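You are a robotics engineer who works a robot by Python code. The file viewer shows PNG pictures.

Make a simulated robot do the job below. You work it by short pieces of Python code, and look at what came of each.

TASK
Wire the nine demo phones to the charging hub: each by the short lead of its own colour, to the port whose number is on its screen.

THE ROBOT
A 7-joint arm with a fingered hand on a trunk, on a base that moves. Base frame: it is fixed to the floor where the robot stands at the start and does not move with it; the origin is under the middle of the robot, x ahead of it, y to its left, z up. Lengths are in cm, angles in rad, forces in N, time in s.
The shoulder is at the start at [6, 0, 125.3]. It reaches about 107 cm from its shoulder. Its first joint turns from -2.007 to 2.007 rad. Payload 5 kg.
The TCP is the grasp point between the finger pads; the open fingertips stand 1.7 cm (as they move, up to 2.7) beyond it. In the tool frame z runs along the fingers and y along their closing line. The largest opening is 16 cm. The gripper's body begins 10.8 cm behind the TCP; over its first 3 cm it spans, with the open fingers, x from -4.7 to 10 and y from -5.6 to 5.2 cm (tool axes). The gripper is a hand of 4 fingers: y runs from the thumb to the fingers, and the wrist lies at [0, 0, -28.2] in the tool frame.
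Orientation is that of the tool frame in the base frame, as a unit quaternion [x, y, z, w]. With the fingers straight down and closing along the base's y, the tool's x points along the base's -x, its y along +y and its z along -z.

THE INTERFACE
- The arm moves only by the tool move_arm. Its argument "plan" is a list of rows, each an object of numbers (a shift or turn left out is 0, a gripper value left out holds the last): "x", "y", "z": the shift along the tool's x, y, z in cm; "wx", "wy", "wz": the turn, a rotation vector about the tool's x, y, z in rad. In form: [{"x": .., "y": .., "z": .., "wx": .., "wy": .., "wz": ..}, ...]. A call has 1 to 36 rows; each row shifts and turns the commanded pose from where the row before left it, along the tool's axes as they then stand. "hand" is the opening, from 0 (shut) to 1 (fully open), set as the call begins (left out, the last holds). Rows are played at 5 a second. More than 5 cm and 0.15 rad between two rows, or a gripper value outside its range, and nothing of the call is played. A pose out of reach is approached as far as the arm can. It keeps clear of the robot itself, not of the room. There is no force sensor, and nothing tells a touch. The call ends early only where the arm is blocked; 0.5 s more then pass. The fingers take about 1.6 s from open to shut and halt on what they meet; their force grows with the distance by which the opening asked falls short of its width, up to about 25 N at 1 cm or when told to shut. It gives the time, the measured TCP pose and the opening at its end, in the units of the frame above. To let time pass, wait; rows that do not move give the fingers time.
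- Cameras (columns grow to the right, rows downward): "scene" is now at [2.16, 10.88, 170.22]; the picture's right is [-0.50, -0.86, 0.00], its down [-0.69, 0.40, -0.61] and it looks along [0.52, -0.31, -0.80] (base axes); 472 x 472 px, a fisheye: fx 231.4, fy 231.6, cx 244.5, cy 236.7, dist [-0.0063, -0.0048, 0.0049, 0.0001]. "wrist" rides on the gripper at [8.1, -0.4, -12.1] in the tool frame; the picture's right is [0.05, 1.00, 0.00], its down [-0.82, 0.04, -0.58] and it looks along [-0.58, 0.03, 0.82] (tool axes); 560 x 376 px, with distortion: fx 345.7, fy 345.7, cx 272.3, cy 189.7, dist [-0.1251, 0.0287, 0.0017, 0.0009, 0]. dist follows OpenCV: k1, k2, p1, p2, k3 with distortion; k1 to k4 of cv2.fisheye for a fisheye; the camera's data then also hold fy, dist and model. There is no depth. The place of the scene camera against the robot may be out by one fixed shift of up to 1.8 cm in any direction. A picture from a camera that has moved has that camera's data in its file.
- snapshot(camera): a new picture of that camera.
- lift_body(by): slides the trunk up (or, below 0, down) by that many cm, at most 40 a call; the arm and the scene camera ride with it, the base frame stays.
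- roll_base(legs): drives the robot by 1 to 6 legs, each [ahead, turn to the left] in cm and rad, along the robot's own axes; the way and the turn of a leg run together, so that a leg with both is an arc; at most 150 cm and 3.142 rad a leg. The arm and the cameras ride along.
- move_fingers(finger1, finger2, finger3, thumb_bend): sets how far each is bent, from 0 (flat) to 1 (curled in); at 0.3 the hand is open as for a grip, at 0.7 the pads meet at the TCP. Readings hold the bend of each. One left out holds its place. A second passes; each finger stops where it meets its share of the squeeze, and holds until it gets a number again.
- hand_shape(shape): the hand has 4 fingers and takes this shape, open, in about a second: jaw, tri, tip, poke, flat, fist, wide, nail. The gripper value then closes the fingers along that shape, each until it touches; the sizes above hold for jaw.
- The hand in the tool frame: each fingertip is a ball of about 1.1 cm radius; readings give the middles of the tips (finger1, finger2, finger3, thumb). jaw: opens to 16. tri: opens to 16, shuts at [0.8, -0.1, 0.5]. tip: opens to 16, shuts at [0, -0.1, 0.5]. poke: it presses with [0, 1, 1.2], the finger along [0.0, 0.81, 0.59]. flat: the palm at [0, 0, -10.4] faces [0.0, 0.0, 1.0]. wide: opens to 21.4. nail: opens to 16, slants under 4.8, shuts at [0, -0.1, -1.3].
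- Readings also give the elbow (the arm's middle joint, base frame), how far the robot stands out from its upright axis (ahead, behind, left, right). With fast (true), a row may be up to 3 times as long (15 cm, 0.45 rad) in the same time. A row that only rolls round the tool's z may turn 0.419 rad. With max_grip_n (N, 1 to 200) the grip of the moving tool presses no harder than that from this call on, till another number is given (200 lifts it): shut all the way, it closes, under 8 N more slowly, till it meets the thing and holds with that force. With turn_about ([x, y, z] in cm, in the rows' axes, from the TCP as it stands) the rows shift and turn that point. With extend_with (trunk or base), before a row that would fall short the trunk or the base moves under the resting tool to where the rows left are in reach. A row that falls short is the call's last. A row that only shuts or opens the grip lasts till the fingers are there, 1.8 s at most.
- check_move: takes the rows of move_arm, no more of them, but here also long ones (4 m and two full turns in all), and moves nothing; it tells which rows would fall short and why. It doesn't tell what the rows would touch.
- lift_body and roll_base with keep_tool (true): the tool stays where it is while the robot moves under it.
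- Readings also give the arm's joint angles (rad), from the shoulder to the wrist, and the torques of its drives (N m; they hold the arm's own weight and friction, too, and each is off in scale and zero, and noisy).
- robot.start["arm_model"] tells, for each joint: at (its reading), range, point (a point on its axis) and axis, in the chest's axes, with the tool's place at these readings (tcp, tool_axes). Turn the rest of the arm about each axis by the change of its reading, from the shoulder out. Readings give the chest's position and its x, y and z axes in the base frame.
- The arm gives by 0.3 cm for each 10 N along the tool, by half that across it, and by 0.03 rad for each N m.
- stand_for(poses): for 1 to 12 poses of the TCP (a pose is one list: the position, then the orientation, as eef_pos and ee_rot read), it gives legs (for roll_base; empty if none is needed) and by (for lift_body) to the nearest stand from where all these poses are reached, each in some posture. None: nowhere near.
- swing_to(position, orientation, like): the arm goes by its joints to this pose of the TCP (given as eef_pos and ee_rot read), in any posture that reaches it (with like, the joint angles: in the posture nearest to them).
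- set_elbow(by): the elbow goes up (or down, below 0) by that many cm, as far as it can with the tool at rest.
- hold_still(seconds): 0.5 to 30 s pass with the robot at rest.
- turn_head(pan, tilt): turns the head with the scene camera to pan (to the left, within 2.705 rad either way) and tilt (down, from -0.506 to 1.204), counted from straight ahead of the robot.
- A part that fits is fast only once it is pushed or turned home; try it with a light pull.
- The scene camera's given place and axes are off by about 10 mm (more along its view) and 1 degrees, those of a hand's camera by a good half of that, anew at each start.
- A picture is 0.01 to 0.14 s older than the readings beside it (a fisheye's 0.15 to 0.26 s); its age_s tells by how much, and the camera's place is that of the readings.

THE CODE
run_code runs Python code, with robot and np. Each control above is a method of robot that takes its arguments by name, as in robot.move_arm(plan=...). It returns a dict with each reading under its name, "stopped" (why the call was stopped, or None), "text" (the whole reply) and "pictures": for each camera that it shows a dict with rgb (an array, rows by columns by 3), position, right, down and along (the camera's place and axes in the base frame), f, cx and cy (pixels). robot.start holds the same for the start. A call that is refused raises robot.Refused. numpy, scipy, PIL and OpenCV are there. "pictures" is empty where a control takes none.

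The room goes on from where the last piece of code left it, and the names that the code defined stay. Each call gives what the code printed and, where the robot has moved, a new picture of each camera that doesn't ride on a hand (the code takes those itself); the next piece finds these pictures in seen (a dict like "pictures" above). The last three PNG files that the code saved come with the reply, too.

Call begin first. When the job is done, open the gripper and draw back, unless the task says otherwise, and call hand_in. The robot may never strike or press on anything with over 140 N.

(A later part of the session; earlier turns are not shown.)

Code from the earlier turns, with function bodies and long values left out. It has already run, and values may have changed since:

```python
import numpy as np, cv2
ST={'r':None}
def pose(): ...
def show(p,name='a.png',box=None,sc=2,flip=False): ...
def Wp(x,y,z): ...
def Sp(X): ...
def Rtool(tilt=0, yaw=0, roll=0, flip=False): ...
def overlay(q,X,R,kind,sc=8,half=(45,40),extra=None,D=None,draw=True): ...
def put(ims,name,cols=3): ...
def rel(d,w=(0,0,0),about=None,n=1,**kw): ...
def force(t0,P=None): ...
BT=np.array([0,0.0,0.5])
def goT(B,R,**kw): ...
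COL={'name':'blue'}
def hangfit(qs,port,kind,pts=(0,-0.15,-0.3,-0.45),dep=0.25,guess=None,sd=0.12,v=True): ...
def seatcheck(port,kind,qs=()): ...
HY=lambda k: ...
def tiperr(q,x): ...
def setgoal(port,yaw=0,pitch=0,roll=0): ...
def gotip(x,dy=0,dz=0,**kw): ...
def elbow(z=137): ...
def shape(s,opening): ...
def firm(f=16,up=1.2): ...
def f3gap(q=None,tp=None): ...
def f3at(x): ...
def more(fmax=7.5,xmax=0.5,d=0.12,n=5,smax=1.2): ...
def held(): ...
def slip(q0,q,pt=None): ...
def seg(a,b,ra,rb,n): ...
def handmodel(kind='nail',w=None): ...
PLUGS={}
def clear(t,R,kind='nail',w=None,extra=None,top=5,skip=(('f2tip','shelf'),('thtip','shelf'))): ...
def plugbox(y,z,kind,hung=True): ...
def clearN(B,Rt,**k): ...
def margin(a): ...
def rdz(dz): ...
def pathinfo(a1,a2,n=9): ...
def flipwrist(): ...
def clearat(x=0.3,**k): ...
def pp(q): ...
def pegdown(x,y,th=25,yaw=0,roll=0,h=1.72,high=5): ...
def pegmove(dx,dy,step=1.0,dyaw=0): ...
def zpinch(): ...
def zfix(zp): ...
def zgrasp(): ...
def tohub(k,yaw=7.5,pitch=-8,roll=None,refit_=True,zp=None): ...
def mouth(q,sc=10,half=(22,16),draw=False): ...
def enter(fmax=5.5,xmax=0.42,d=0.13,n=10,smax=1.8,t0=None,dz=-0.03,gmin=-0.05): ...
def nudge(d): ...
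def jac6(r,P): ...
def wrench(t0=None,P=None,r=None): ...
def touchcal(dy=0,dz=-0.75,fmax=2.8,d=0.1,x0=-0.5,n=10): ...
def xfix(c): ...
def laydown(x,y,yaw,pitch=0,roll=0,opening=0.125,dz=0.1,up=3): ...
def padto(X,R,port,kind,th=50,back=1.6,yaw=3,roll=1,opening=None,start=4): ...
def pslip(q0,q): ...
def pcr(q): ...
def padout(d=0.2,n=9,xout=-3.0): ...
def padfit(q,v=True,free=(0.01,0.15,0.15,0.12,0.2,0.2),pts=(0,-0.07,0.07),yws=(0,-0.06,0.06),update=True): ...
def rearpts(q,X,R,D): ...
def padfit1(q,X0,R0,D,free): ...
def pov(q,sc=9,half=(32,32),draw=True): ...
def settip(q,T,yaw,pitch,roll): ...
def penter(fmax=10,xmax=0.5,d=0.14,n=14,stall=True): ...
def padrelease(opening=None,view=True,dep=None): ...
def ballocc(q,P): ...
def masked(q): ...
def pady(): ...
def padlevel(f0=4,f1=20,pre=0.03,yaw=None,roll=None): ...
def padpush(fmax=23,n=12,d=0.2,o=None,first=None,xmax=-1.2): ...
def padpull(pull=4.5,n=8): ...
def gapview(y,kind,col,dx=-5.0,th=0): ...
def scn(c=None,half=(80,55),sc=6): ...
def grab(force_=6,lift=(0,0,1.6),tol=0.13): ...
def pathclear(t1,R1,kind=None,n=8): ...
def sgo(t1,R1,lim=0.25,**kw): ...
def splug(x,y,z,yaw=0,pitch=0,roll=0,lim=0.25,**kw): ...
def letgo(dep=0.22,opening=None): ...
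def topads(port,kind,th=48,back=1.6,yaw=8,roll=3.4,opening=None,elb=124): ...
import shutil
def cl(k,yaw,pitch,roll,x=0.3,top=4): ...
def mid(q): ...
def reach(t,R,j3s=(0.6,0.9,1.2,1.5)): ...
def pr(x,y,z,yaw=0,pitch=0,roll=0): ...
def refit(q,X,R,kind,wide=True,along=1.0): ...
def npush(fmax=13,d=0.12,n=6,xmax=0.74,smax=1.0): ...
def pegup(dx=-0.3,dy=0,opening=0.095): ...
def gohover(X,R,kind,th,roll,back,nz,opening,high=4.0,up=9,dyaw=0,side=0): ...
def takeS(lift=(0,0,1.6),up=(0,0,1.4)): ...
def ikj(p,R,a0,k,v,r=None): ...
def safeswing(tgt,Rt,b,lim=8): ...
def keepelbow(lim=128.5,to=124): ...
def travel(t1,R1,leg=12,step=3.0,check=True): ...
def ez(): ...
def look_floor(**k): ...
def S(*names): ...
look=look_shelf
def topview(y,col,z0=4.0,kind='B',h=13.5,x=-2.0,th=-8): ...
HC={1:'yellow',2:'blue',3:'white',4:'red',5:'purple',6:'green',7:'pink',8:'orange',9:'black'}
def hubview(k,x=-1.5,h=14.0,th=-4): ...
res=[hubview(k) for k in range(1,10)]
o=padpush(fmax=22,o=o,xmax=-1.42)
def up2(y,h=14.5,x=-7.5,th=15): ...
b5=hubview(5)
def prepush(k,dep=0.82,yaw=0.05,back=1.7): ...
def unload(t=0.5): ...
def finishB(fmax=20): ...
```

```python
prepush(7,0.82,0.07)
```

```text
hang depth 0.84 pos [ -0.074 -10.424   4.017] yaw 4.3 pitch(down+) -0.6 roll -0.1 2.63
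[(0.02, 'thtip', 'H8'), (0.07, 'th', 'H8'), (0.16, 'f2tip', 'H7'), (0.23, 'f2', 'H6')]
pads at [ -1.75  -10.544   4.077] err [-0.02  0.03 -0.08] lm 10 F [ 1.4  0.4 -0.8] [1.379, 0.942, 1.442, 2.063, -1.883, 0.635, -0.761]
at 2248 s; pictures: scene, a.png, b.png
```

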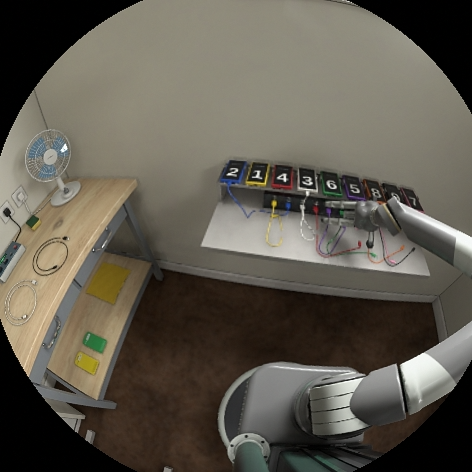

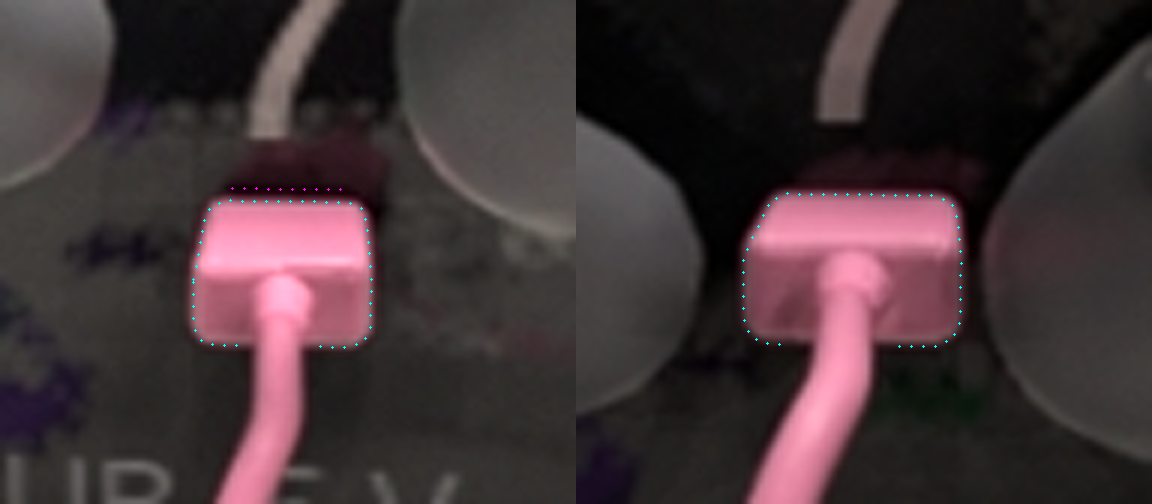

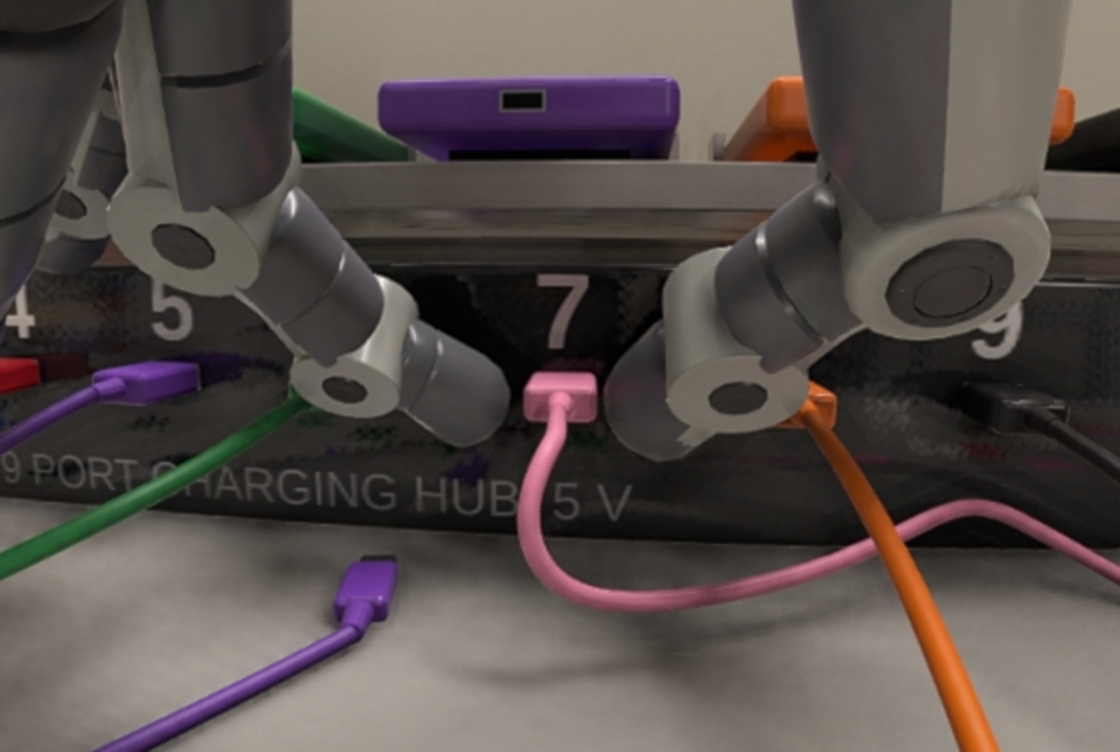

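```python
X,R=finishB(); shutil.copy('a.png','c.png')
im8,_=(up2(HY(8)),hubview(8))[1]; put([res[7][0],im8],'d.png')
```

```text
shut [ -1.749 -10.538   4.068] 1.05 level [ -1.787 -10.359   4.028] 1.01 F [-1.3 -0.2 -0.1] [0.0, 0.68, 0.0, 0.67] 0.15
 push lm 12 [ -1.722 -10.348   3.952] F [1.5 0.1 0.9] slip [-0.2 -0.4  1. ] f3 1.24
 push lm 12 [ -1.68  -10.304   3.955] F [5.4 1.8 0.7] slip [ 0.2 -0.5  1. ] f3 1.19
 push lm 12 [ -1.585 -10.318   3.978] F [7.7 1.6 1.5] slip [ 0.2 -0.5  1. ] f3 1.11
 push lm 12 [ -1.548 -10.308   3.986] F [14.6  3.2 -0.5] slip [-0.1 -0.5  1. ] f3 1.07
 push lm 10 [ -1.535 -10.319   3.992] F [17.8  3.6  0.3] slip [-0.2 -0.5  1. ] f3 1.03
 push lm 13 [ -1.491 -10.331   3.973] F [21.4  3.2 -0.5] slip [ 0.  -0.4  1. ] f3 0.96
 unload [ 1.5  2.  -0.2]
hang depth 0.92 pos [  0.015 -10.38    4.024] yaw -0.9 pitch(down+) -1.4 roll 1.0 2.52
hang depth 0.83 pos [ -0.081 -15.605   4.025] yaw 1.4 pitch(down+) 7.8 roll -0.8 4.65
at 2263 s; pictures: scene, b.png, c.png, d.png
```

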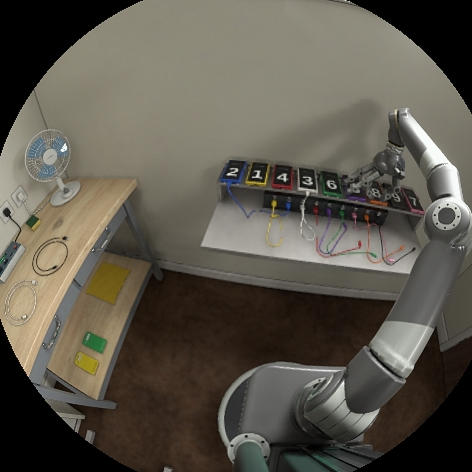

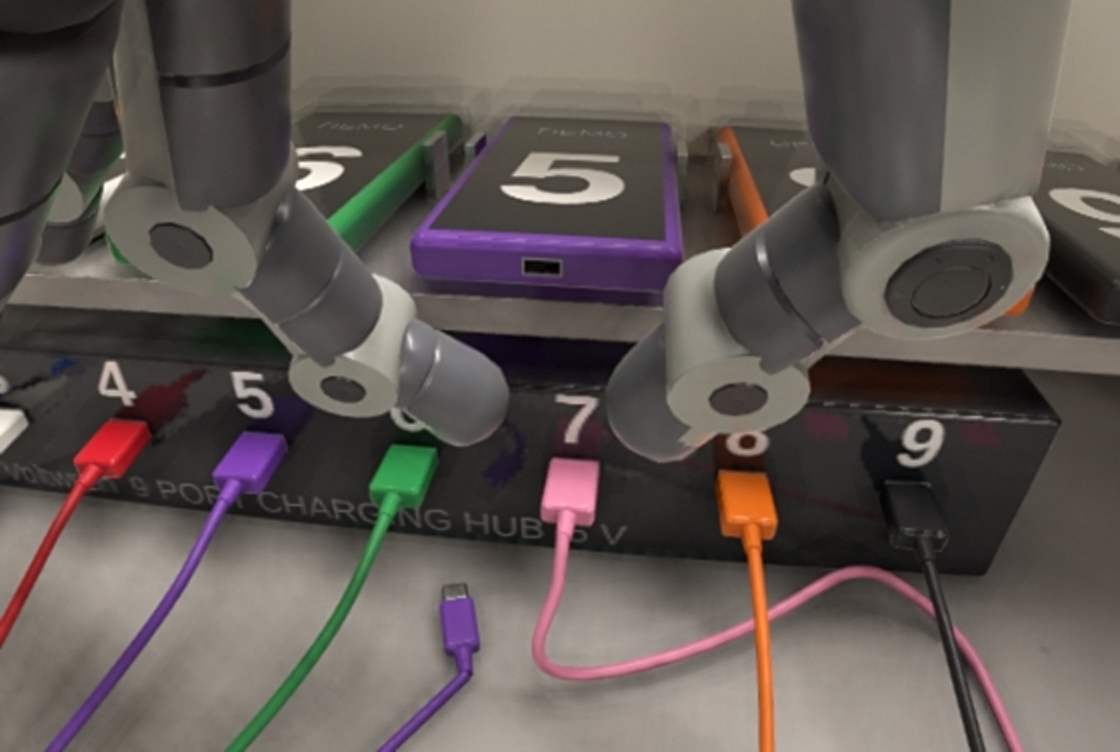

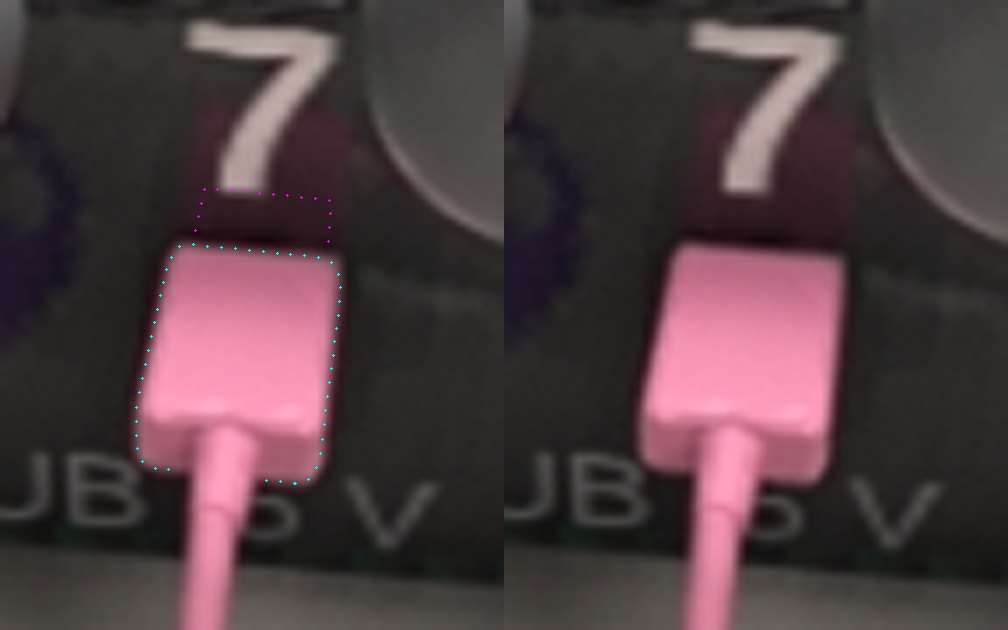

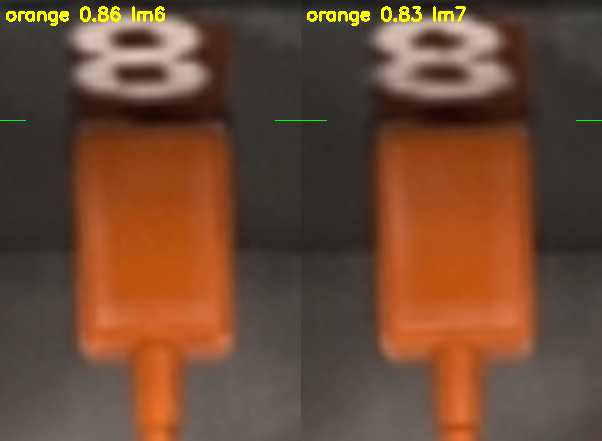

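```python
prepush(8,0.86,0.02); shutil.copy('b.png','d.png')
X,R=finishB(); shutil.copy('a.png','c.png')
prepush(9,0.85,-0.03)
```

```text
hang depth 0.87 pos [ -0.039 -15.598   4.014] yaw 0.4 pitch(down+) -0.2 roll 0.6 3.0
[(0.07, 'thtip', 'H9'), (0.09, 'th', 'H9'), (0.17, 'f2tip', 'H7'), (0.19, 'f2', 'H7')]
pads at [ -1.746 -15.759   4.072] err [ 0.01  0.1  -0.07] lm 8 F [ 0.  -0.2  0. ] [1.429, 0.895, 1.374, 2.009, -1.688, 0.511, -0.922]
shut [ -1.746 -15.765   4.075] 0.97 level [ -1.716 -15.806   4.03 ] 0.87 F [-2.3 -0.2  1.1] [0.0, 0.67, 0.02, 0.68] -0.09
 push lm 8 [ -1.663 -15.8     3.944] F [ 0.2 -0.3  2.3] slip [ 0.5 -0.2  1. ] f3 1.14
 push lm 8 [ -1.63  -15.791   3.947] F [7.5 0.7 0.1] slip [ 0.3 -0.3  1. ] f3 1.09
 push lm 8 [ -1.557 -15.759   3.96 ] F [9.2 2.2 1.3] slip [ 1.  -0.1  1. ] f3 1.01
 push lm 8 [ -1.533 -15.761   3.969] F [14.5  2.9  0.4] slip [ 1.  -0.2  1. ] f3 0.98
 push lm 9 [ -1.49  -15.796   3.957] F [19.   2.1  1.1] slip [1.9 0.  1. ] f3 0.92
 push lm 8 [ -1.482 -15.736   3.964] F [24.4  1.3  1.4] slip [ 0.2 -0.   1. ] f3 1.01
 unload [1.7 0.8 0.1]
hang depth 0.93 pos [  0.016 -15.58    4.015] yaw -0.5 pitch(down+) -1.6 roll 1.5 2.95
hang depth 0.86 pos [ -0.054 -20.771   4.   ] yaw -5.1 pitch(down+) -2.8 roll 1.4 2.78
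[(-0.08, 'f2tip', 'H8'), (0.04, 'f2', 'H8'), (0.04, 'thtip', 'H9'), (0.06, 'f2', 'H8r')]
pads at [ -1.727 -20.563   3.976] err [-0.02 -0.05 -0.06] lm 5 F [ 0.5 -0.2 -0.3] [1.477, 0.93, 1.356, 1.941, -1.524, 0.49, -1.154]
at 2288 s; pictures: scene, c.png, a.png, b.png
```

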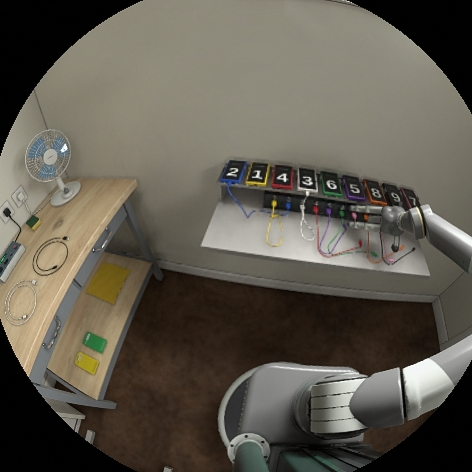

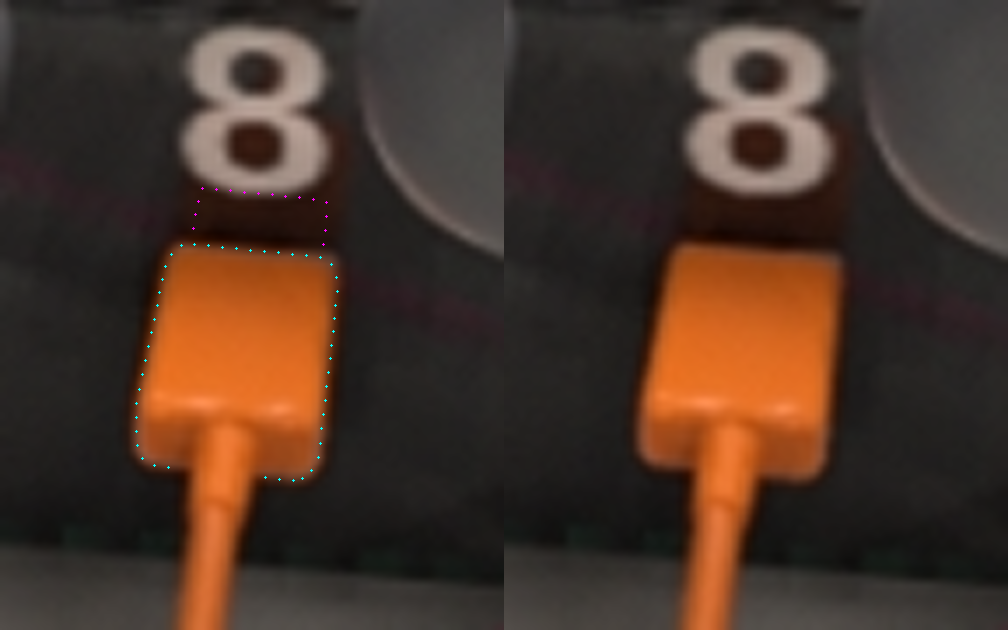

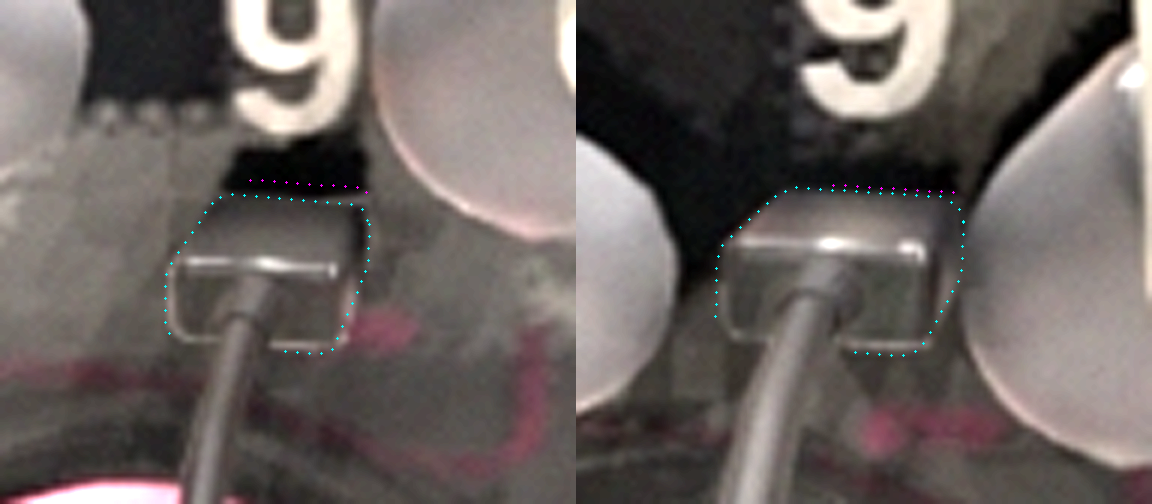

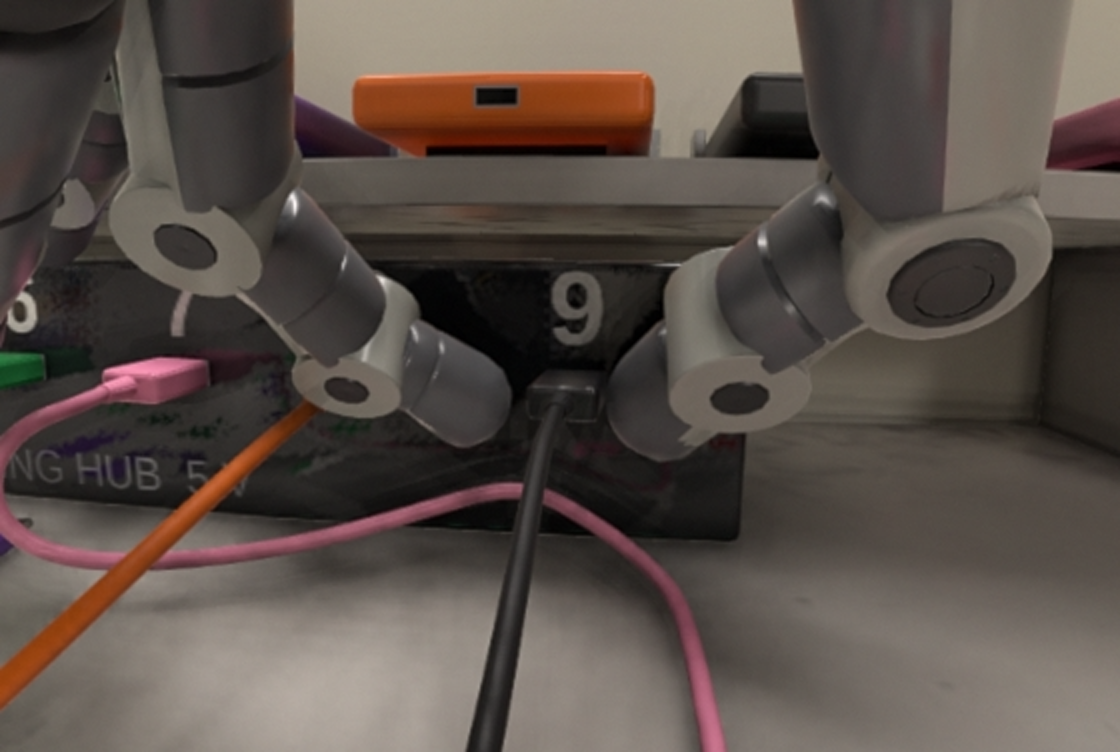

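```python
X,R=finishB(); shutil.copy('a.png','c.png')
prepush(1,0.87,0.02)
```

```text
shut [ -1.683 -20.589   3.902] 1.16 level [ -1.69  -20.632   3.962] 0.94 F [-2.7  0.6  2. ] [0.0, 0.69, 0.0, 0.67] 0.17
 push lm 6 [ -1.656 -20.639   3.957] F [3.  0.4 0.6] slip [ 0.4 -0.2  1. ] f3 1.09
 push lm 6 [ -1.618 -20.672   3.933] F [ 3.7 -0.7  2.8] slip [ 0.8 -0.5  1. ] f3 1.03
 push lm 6 [ -1.557 -20.658   3.978] F [8.3 0.4 2.5] slip [ 1.5 -0.3  1. ] f3 0.99
 push lm 7 [ -1.515 -20.691   3.956] F [15.6 -0.5  1.3] slip [ 2.1 -0.2  1. ] f3 0.92
 push lm 6 [ -1.52  -20.677   3.969] F [22.3 -0.3  2.2] slip [ 1.5 -0.5  1. ] f3 0.9
 unload [1.6 0.1 2.9]
hang depth 0.95 pos [  0.044 -20.782   4.008] yaw -4.0 pitch(down+) -0.9 roll 1.5 3.46
hang depth 0.88 pos [-0.028 20.771  4.008] yaw 1.1 pitch(down+) -2.3 roll 0.3 2.53
[(0.13, 'th', 'H2'), (0.13, 'thtip', 'H2'), (0.29, 'f2tip', 'H1'), (0.33, 'th', 'H2r')]
pads at [-1.7   20.704  3.919] err [-0.03  0.05  0.02] lm 4 F [-1.2  0.   0.9] [0.667, 0.965, 1.428, 2.012, -2.25, 1.187, -0.314]
at 2313 s; pictures: scene, c.png, a.png, b.png
```

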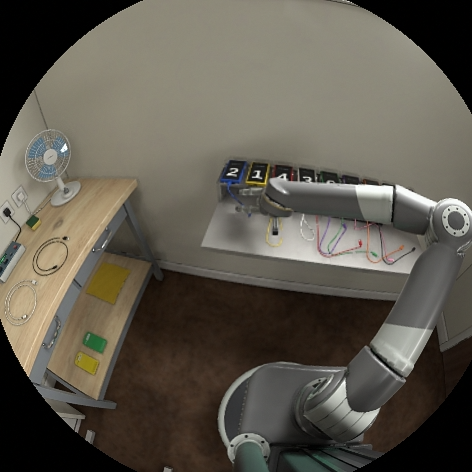

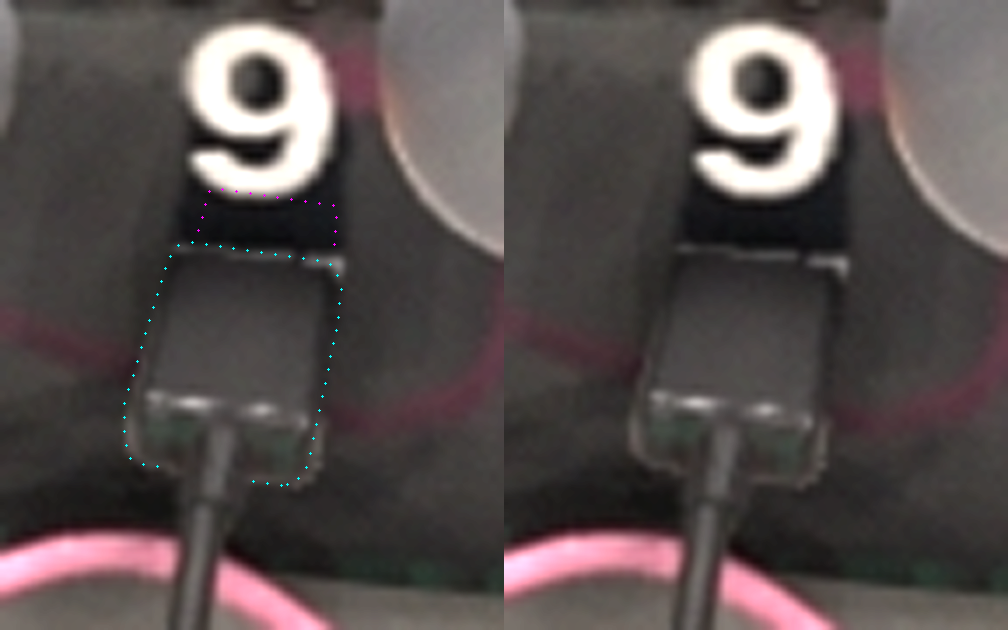

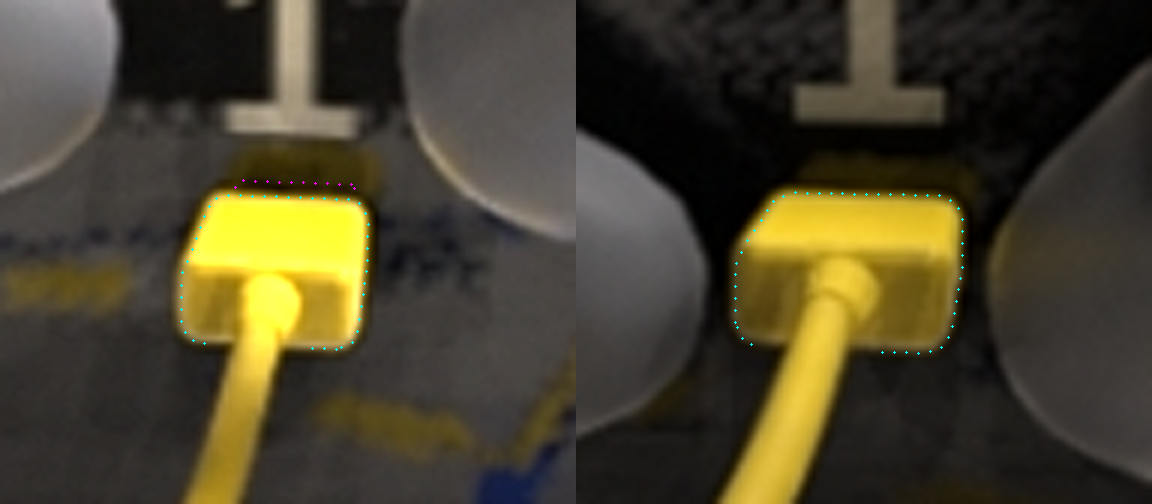

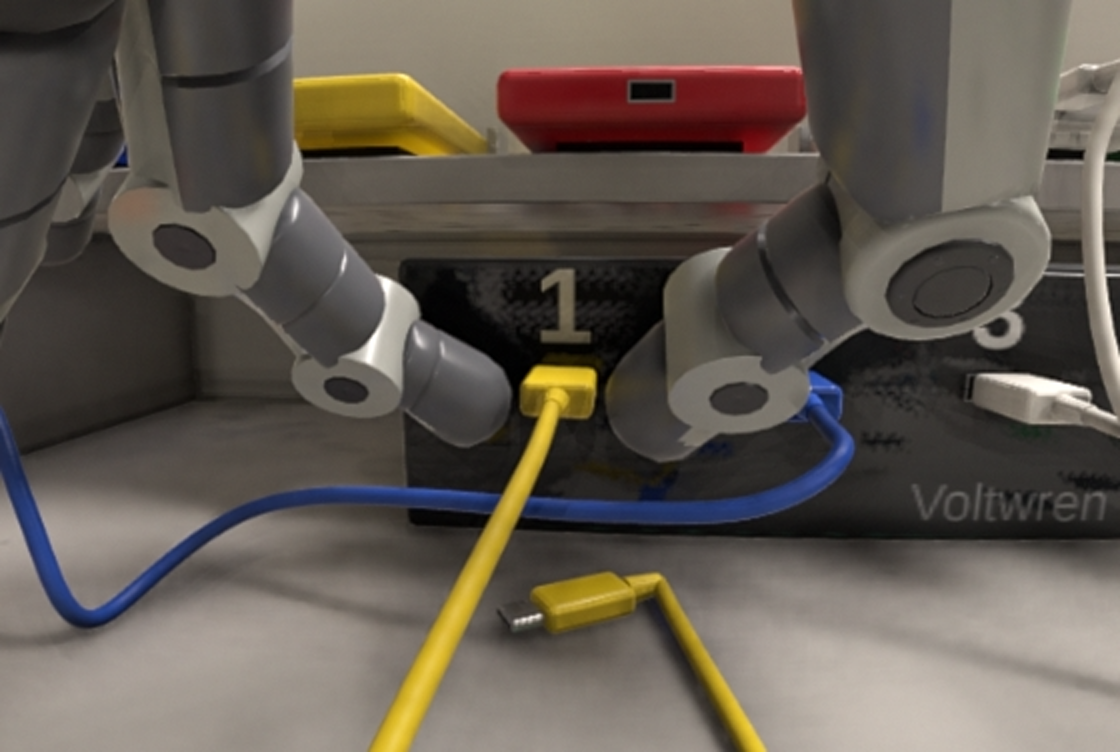

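```python
X,R=finishB()
print(PLUGS['Pwhite'])
def chk(k):
    y=HY(k); out=[]
    for nm,B,Rt in [('a',Wp(-7.5,y,11.5),Rtool(np.radians(28),np.radians(5),np.radians(3))),('b',Wp(-6.5,y,8.5),Rtool(np.radians(40),np.radians(2.5),np.radians(1.5))),('c',Wp(-4.6,y,6.8),Rtool(np.radians(46),np.radians(3.5),np.radians(1.5))),('d',Wp(-1.6,y,4),Rtool(np.radians(46),np.radians(3.5),np.radians(1.5))),('rel',Wp(-4.5,y,8.3),Rtool(np.radians(46),np.radians(3.5),np.radians(1.5))),('view',Wp(-4.2,y,9.5),Rtool(np.radians(22),np.radians(3),0))]:
        c=[a for a in clear(B-Rt@BT,Rt,'tip',2.2,top=40) if a[2].startswith('P')][:2]; print(k,nm,c)
for k in (2,3,4): chk(k)
```

```text
shut [-1.685 20.732  3.906] 1.08 level [-1.624 20.856  4.033] 1.03 F [-1.3  1.2  2.5] [0.02, 0.68, 0.0, 0.67] 0.09
 push lm 4 [-1.583 20.864  4.018] F [4.2 2.1 1. ] slip [0.  0.1 1. ] f3 1.19
 push lm 4 [-1.56  20.865  4.008] F [9.1 1.7 1. ] slip [ 0.1 -0.1  1. ] f3 1.18
 push lm 4 [-1.533 20.851  3.996] F [13.8  2.9  1.1] slip [ 0.4 -0.1  1. ] f3 1.14
 push lm 4 [-1.516 20.848  3.987] F [17.   3.4  0.8] slip [ 0.4 -0.1  1. ] f3 1.1
 push lm 4 [-1.498 20.922  3.989] F [23.9  3.6  1.5] slip [-1.  -0.1  1. ] f3 0.97
 unload [ 1.2 -1.   1.8]
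hang depth 0.89 pos [-0.021 20.798  4.036] yaw -1.6 pitch(down+) 0.4 roll 1.6 3.06
((-2.5, 8.85, 10.275), (0, 9.950000000000001, 11.125))
2 a [(4.7, 'thtip', 'Pwhite'), (5.04, 'th', 'Pwhite')]
2 b [(4.17, 'thtip', 'Pwhite'), (4.28, 'th', 'Pwhite')]
2 c [(3.11, 'th', 'Pwhite'), (3.17, 'thtip', 'Pwhite')]
2 d [(2.02, 'th', 'Pwhite'), (4.02, 'thtip', 'Pwhite')]
2 rel [(2.6, 'th', 'Pwhite'), (2.6, 'thtip', 'Pwhite')]
2 view [(1.83, 'th', 'Pwhite'), (1.83, 'thtip', 'Pwhite')]
3 a [(3.72, 'thtip', 'Pwhite'), (4.75, 'f2tip', 'Pwhite')]
3 b [(3.2, 'thtip', 'Pwhite'), (4.1, 'f2tip', 'Pwhite')]
3 c [(2.85, 'thtip', 'Pwhite'), (3.21, 'th', 'Pwhite')]
3 d [(3.61, 'th', 'Pwhite'), (4.05, 'thtip', 'Pwhite')]
3 rel [(1.66, 'thtip', 'Pwhite'), (2.65, 'th', 'Pwhite')]
3 view [(0.71, 'thtip', 'Pwhite'), (1.77, 'th', 'Pwhite')]
4 a [(4.31, 'f2tip', 'Pwhite'), (5.3, 'f2', 'Pwhite')]
4 b [(3.59, 'f2tip', 'Pwhite'), (4.09, 'f2', 'Pwhite')]
4 c [(2.89, 'f2tip', 'Pwhite'), (2.96, 'f2', 'Pwhite')]
4 d [(2.42, 'f3', 'Pwhite'), (2.7, 'f2', 'Pwhite')]
4 rel [(1.99, 'f2tip', 'Pwhite'), (2.34, 'f2', 'Pwhite')]
4 view [(1.12, 'f2tip', 'Pwhite'), (1.33, 'f2', 'Pwhite')]
at 2326 s; pictures: scene, a.png, b.png
```

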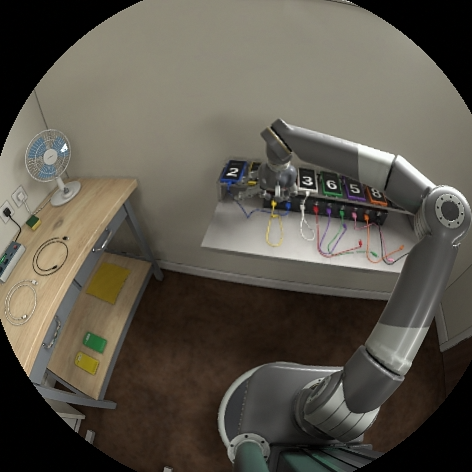

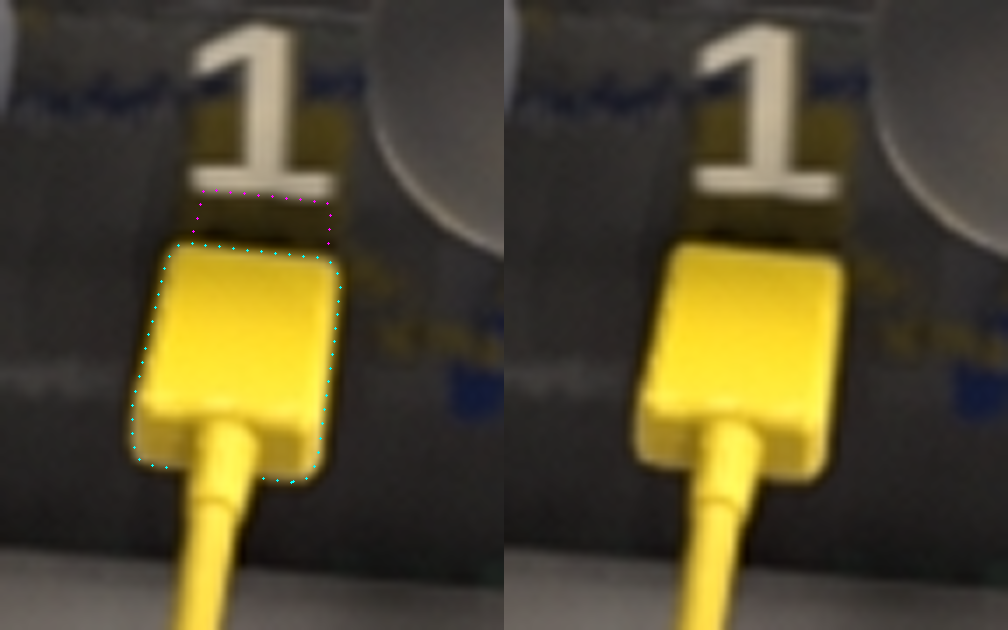

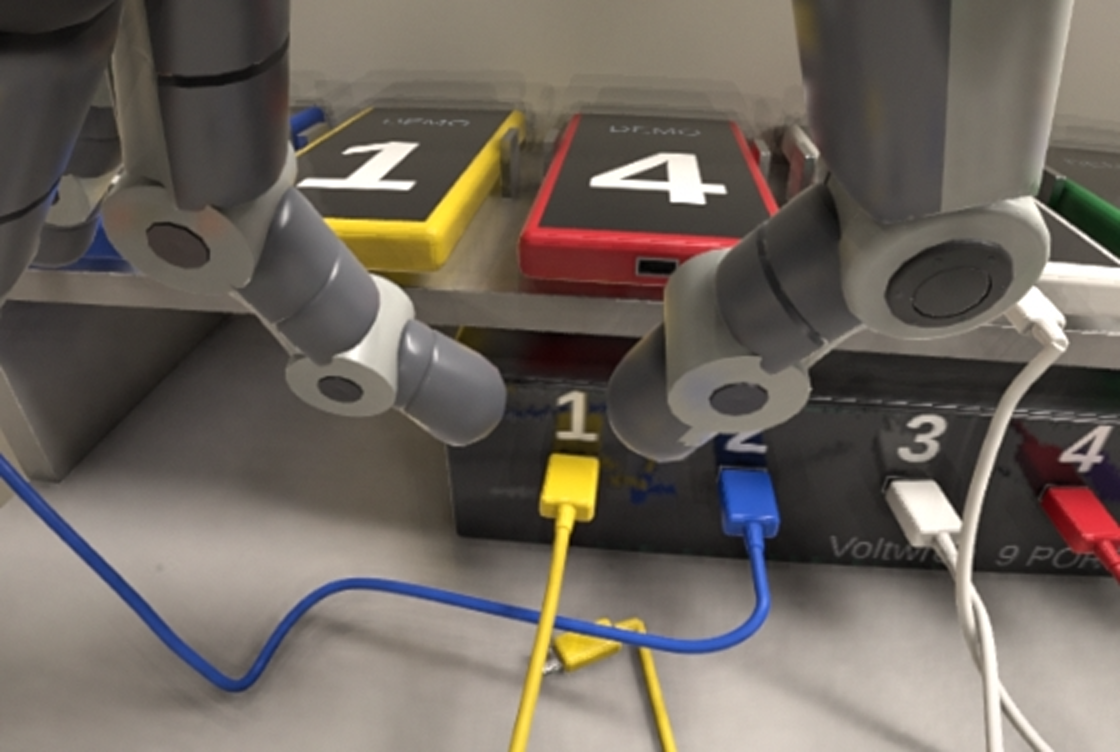

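```python
PLUGS['Pwhiter']=((-3.3,9.15,10.4),(-2.4,9.65,11.0)); PLUGS['Pbluer']=((-3.3,37.35,10.4),(-2.4,37.85,11.0))
def finishB2(fmax=20):
    o=padlevel(); o=padpush(fmax=fmax,o=o,xmax=-1.42,d=0.22); unload(); padrelease(view=False); rel((-2.5,0,2.5)); q=look(); show(q,'b.png',flip=True)
prepush(2,0.8,0.03)
```

```text
hang depth 0.81 pos [-0.097 15.572  4.006] yaw 0.5 pitch(down+) -2.0 roll 0.4 3.43
[(0.11, 'th', 'H3'), (0.11, 'thtip', 'H3'), (0.2, 'f2tip', 'H1'), (0.22, 'f2', 'H1r')]
pads at [-1.828 15.644  3.899] err [ 0.03 -0.05  0.05] lm 5 F [-2.6 -0.9  2.3] [0.808, 0.948, 1.447, 2.07, -2.224, 1.096, -0.332]
at 2332 s; pictures: scene, a.png, b.png
```

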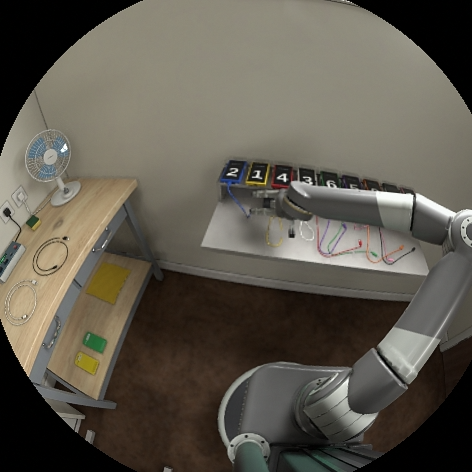

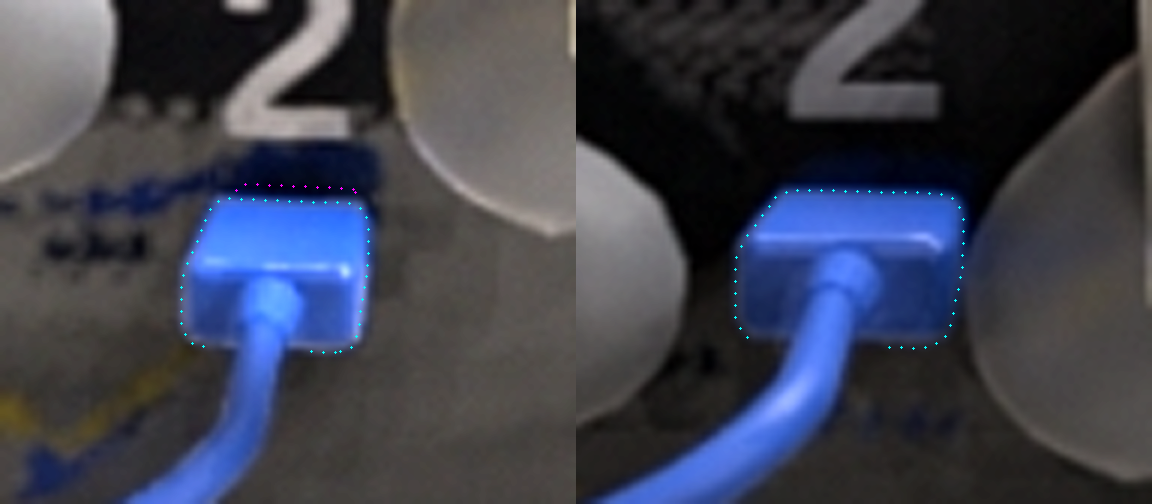

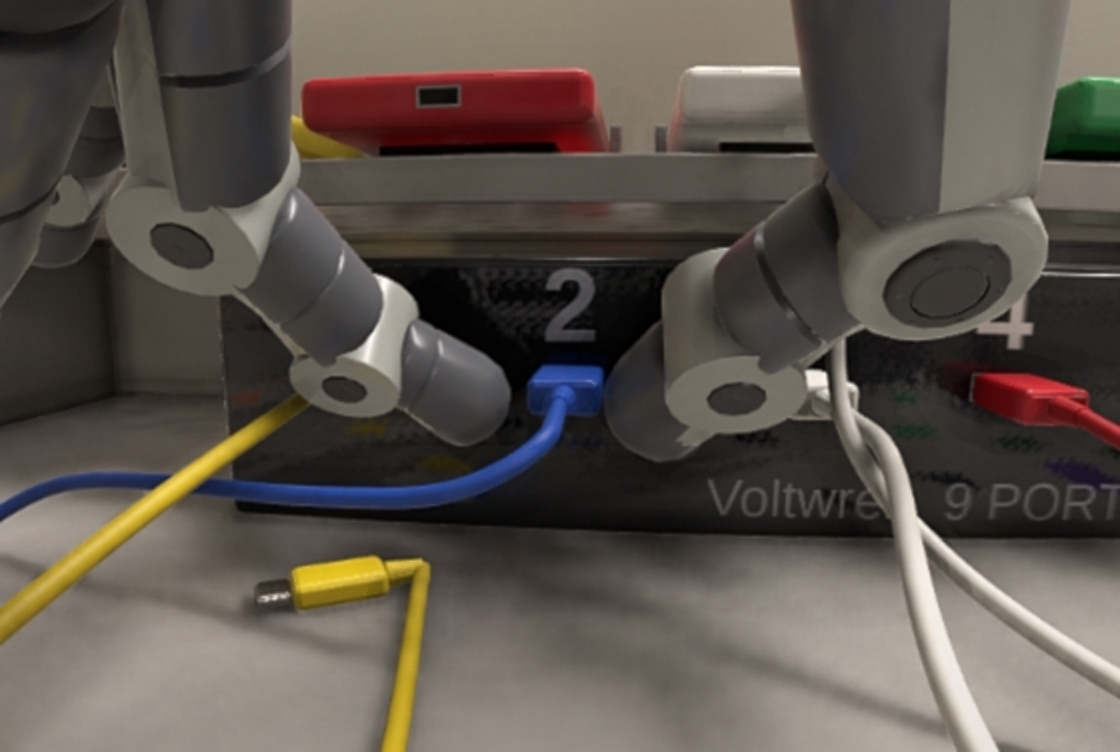

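```python
finishB2()
COL['name']='white'; up2(HY(3),x=-9.5); goT(Wp(-8.5,HY(3),10),Rtool(np.radians(38),np.radians(3),np.radians(1.5))); q=look(); show(q,'b.png',flip=True)
X,R=hangfit([q],(HY(3),4),'B',guess=np.array([0.78,0.06,-0.02,0,0,0]),dep=0.78,sd=0.05); put([overlay(q,X,R,'B',7,(36,45),draw=d) for d in (1,0)],'a.png')
```

```text
shut [-1.812 15.572  3.887] 1.1 level [-1.754 15.525  4.03 ] 1.06 F [0.3 1.5 1.2] [0.0, 0.68, 0.02, 0.68] -0.08
 push lm 5 [-1.714 15.545  4.004] F [ 6.1  2.8 -0.5] slip [1.  0.3 1. ] f3 1.14
 push lm 5 [-1.665 15.544  3.989] F [11.2  2.7 -0.4] slip [1.7 0.3 1. ] f3 1.1
 push lm 5 [-1.574 15.549  3.988] F [12.3  2.6  2. ] slip [1.8 0.3 1. ] f3 0.99
 push lm 5 [-1.515 15.527  3.974] F [16.4  2.5  1.6] slip [ 0.8 -0.7  1. ] f3 0.94
 push lm 5 [-1.492 15.54   3.957] F [21.   4.6  0.6] slip [ 0.7 -1.   1. ] f3 0.91
 unload [ 1.7 -0.2  1.4]
hang depth 0.80 pos [-0.112 10.366  4.009] yaw 7.0 pitch(down+) -0.8 roll 1.1 7.62
at 2347 s; pictures: scene, b.png, a.png
```

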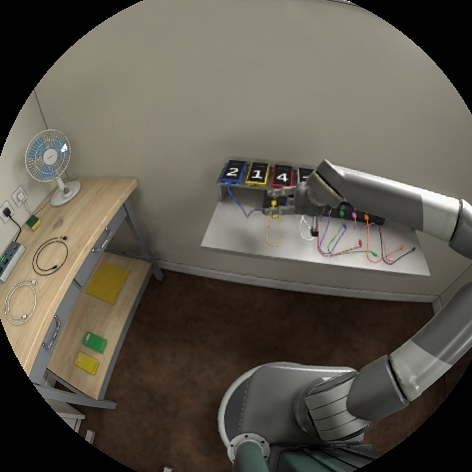

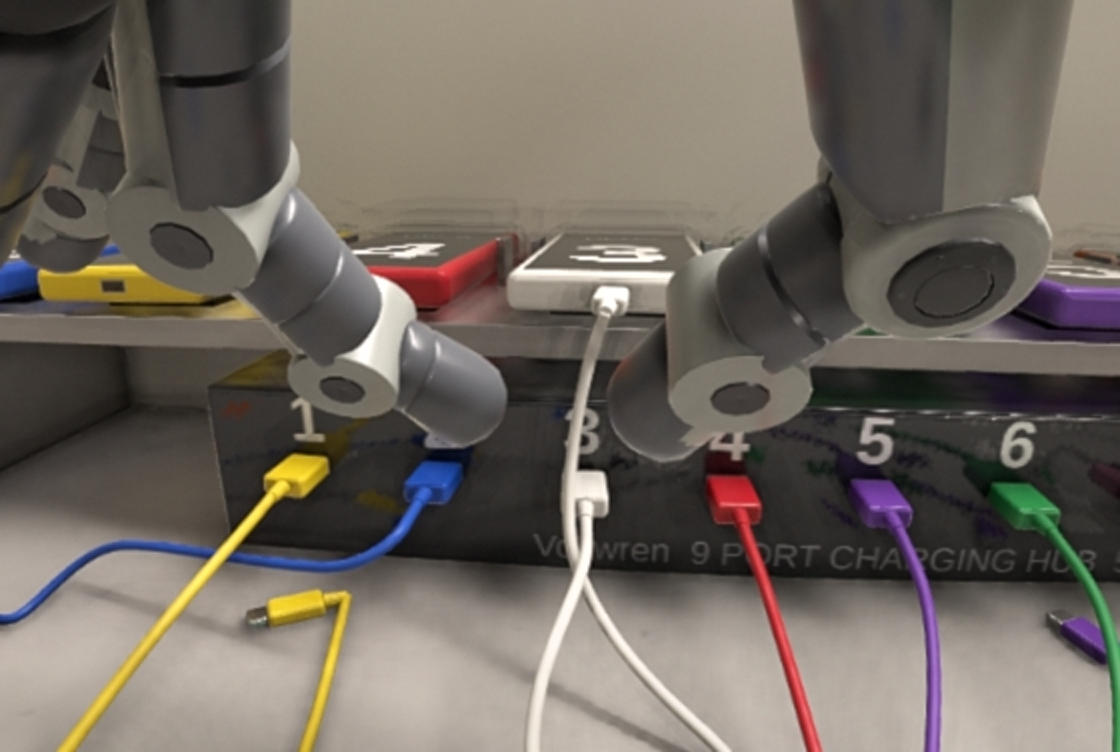

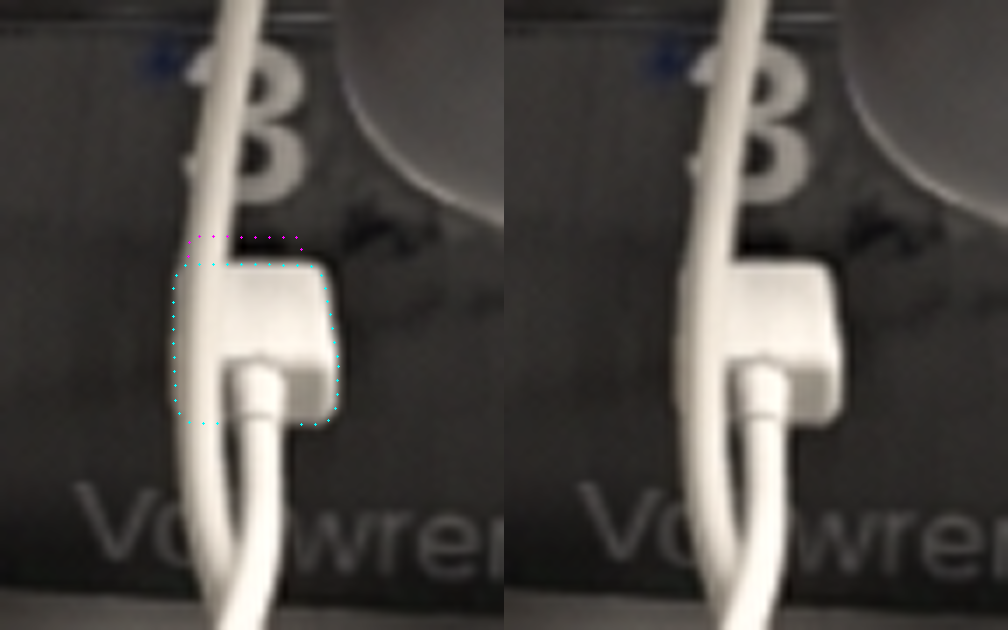

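```python
goT(Wp(-7,HY(3),8.6),Rtool(np.radians(44),np.radians(3.5),np.radians(1.5)))
padto(X,R,(HY(3),4),'B',th=46,back=1.7,yaw=3.5,roll=1.5,opening=0.128,start=5.5)
```

```text
[(-0.14, 'thtip', 'H4'), (-0.01, 'f2tip', 'H3'), (-0.01, 'th', 'H4'), (0.18, 'th', 'H4r')]
pads at [-1.794 10.156  3.957] err [-0.   -0.05  0.03] lm 5 F [-1.5 -0.2  1. ] [0.955, 0.948, 1.471, 2.105, -2.19, 1.009, -0.384]
at 2351 s; pictures: scene, a.png, b.png
```

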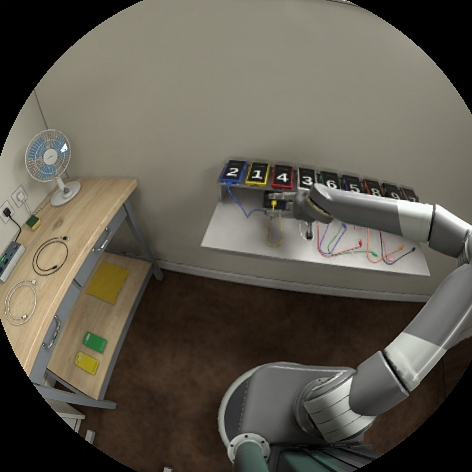

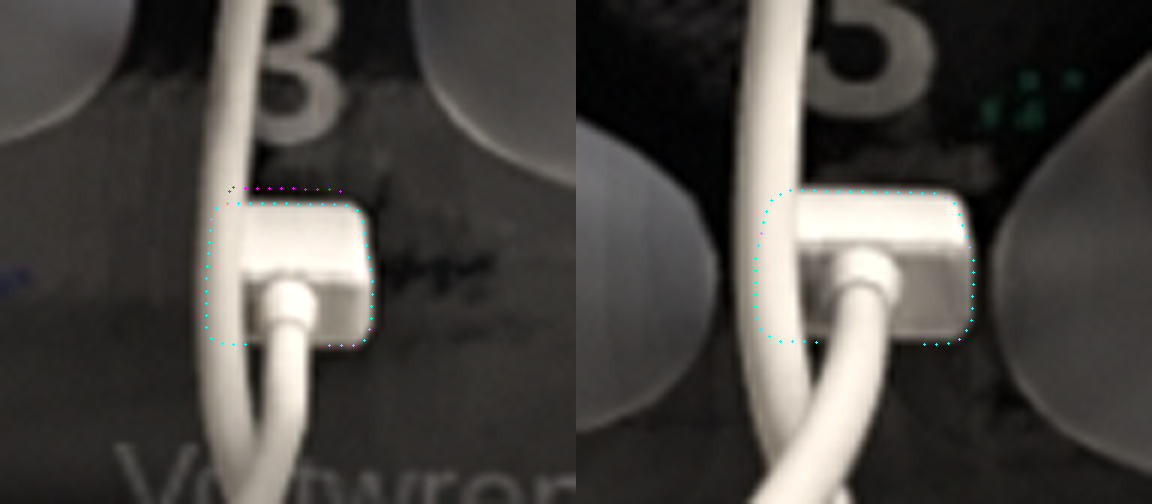

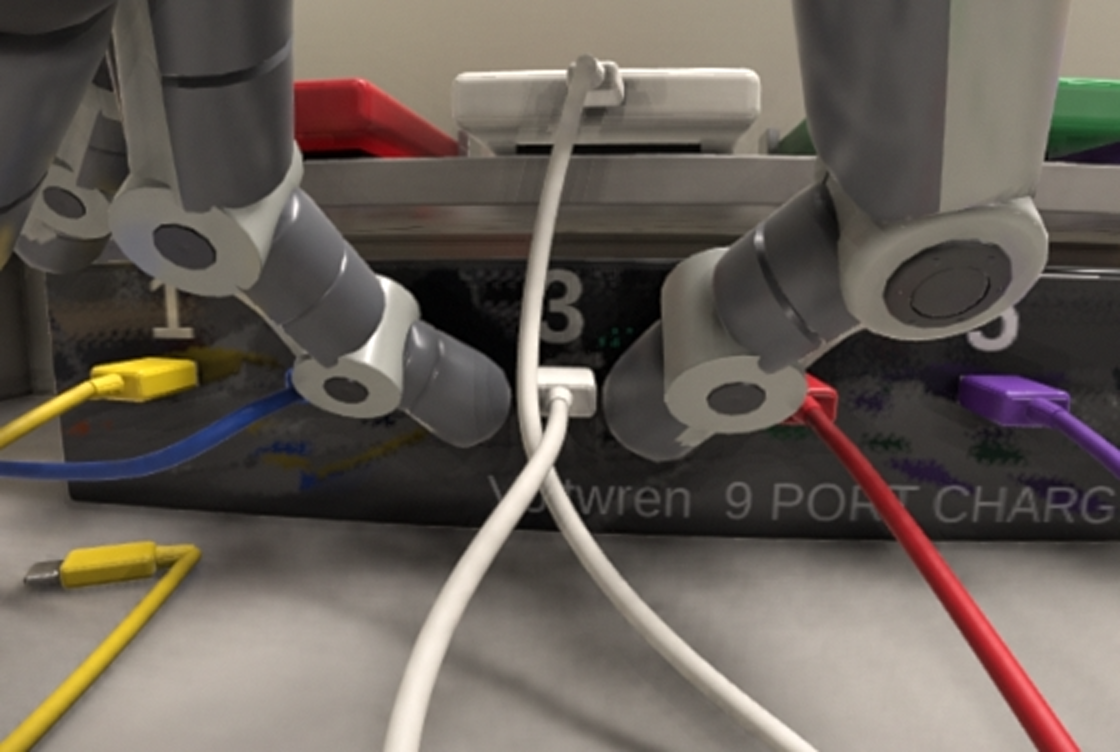

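```python
o=padlevel(); o=padpush(fmax=20,o=o,xmax=-1.42,d=0.22); put(o[-8:],'c.png',cols=4); unload(); padrelease(view=False); rel((-4,0,2),n=2); rel((-1,0,4))
prepush(4,0.82,0.06)
```

```text
shut [-1.799 10.144  3.955] 1.07 level [-1.815 10.405  3.916] 0.96 F [ 0.2  1.7 -0.2] [0.0, 0.68, 0.01, 0.67] 0.03
 push lm 5 [-1.774 10.408  3.961] F [5.3 2.4 0.4] slip [ 0.8 -0.2  1. ] f3 1.21
 push lm 5 [-1.75  10.415  3.973] F [8.2 2.8 0.8] slip [ 1.3 -0.3  1. ] f3 1.19
 push lm 5 [-1.639 10.406  3.987] F [10.9  2.2  1.2] slip [ 1.3 -0.3  1. ] f3 1.11
 push lm 6 [-1.547 10.444  3.92 ] F [16.4  4.6  0.6] slip [ 0.5 -0.7  1. ] f3 0.96
 push lm 5 [-1.537 10.451  3.948] F [22.   5.9  3.1] slip [-0.1 -0.9  1. ] f3 0.95
 unload [ 0.8 -0.9  0.4]
hang depth 0.84 pos [-0.073  5.175  4.01 ] yaw 4.2 pitch(down+) -2.7 roll 0.5 3.12
[(0.02, 'thtip', 'H5'), (0.08, 'th', 'H5'), (0.11, 'f2tip', 'H4'), (0.21, 'f2', 'H3')]
pads at [-1.759  5.023  4.035] err [-0.01  0.01 -0.1 ] lm 10 F [ 0.4  0.3 -0.7] [1.079, 0.955, 1.487, 2.122, -2.159, 0.939, -0.445]
at 2373 s; pictures: scene, c.png, a.png, b.png
```

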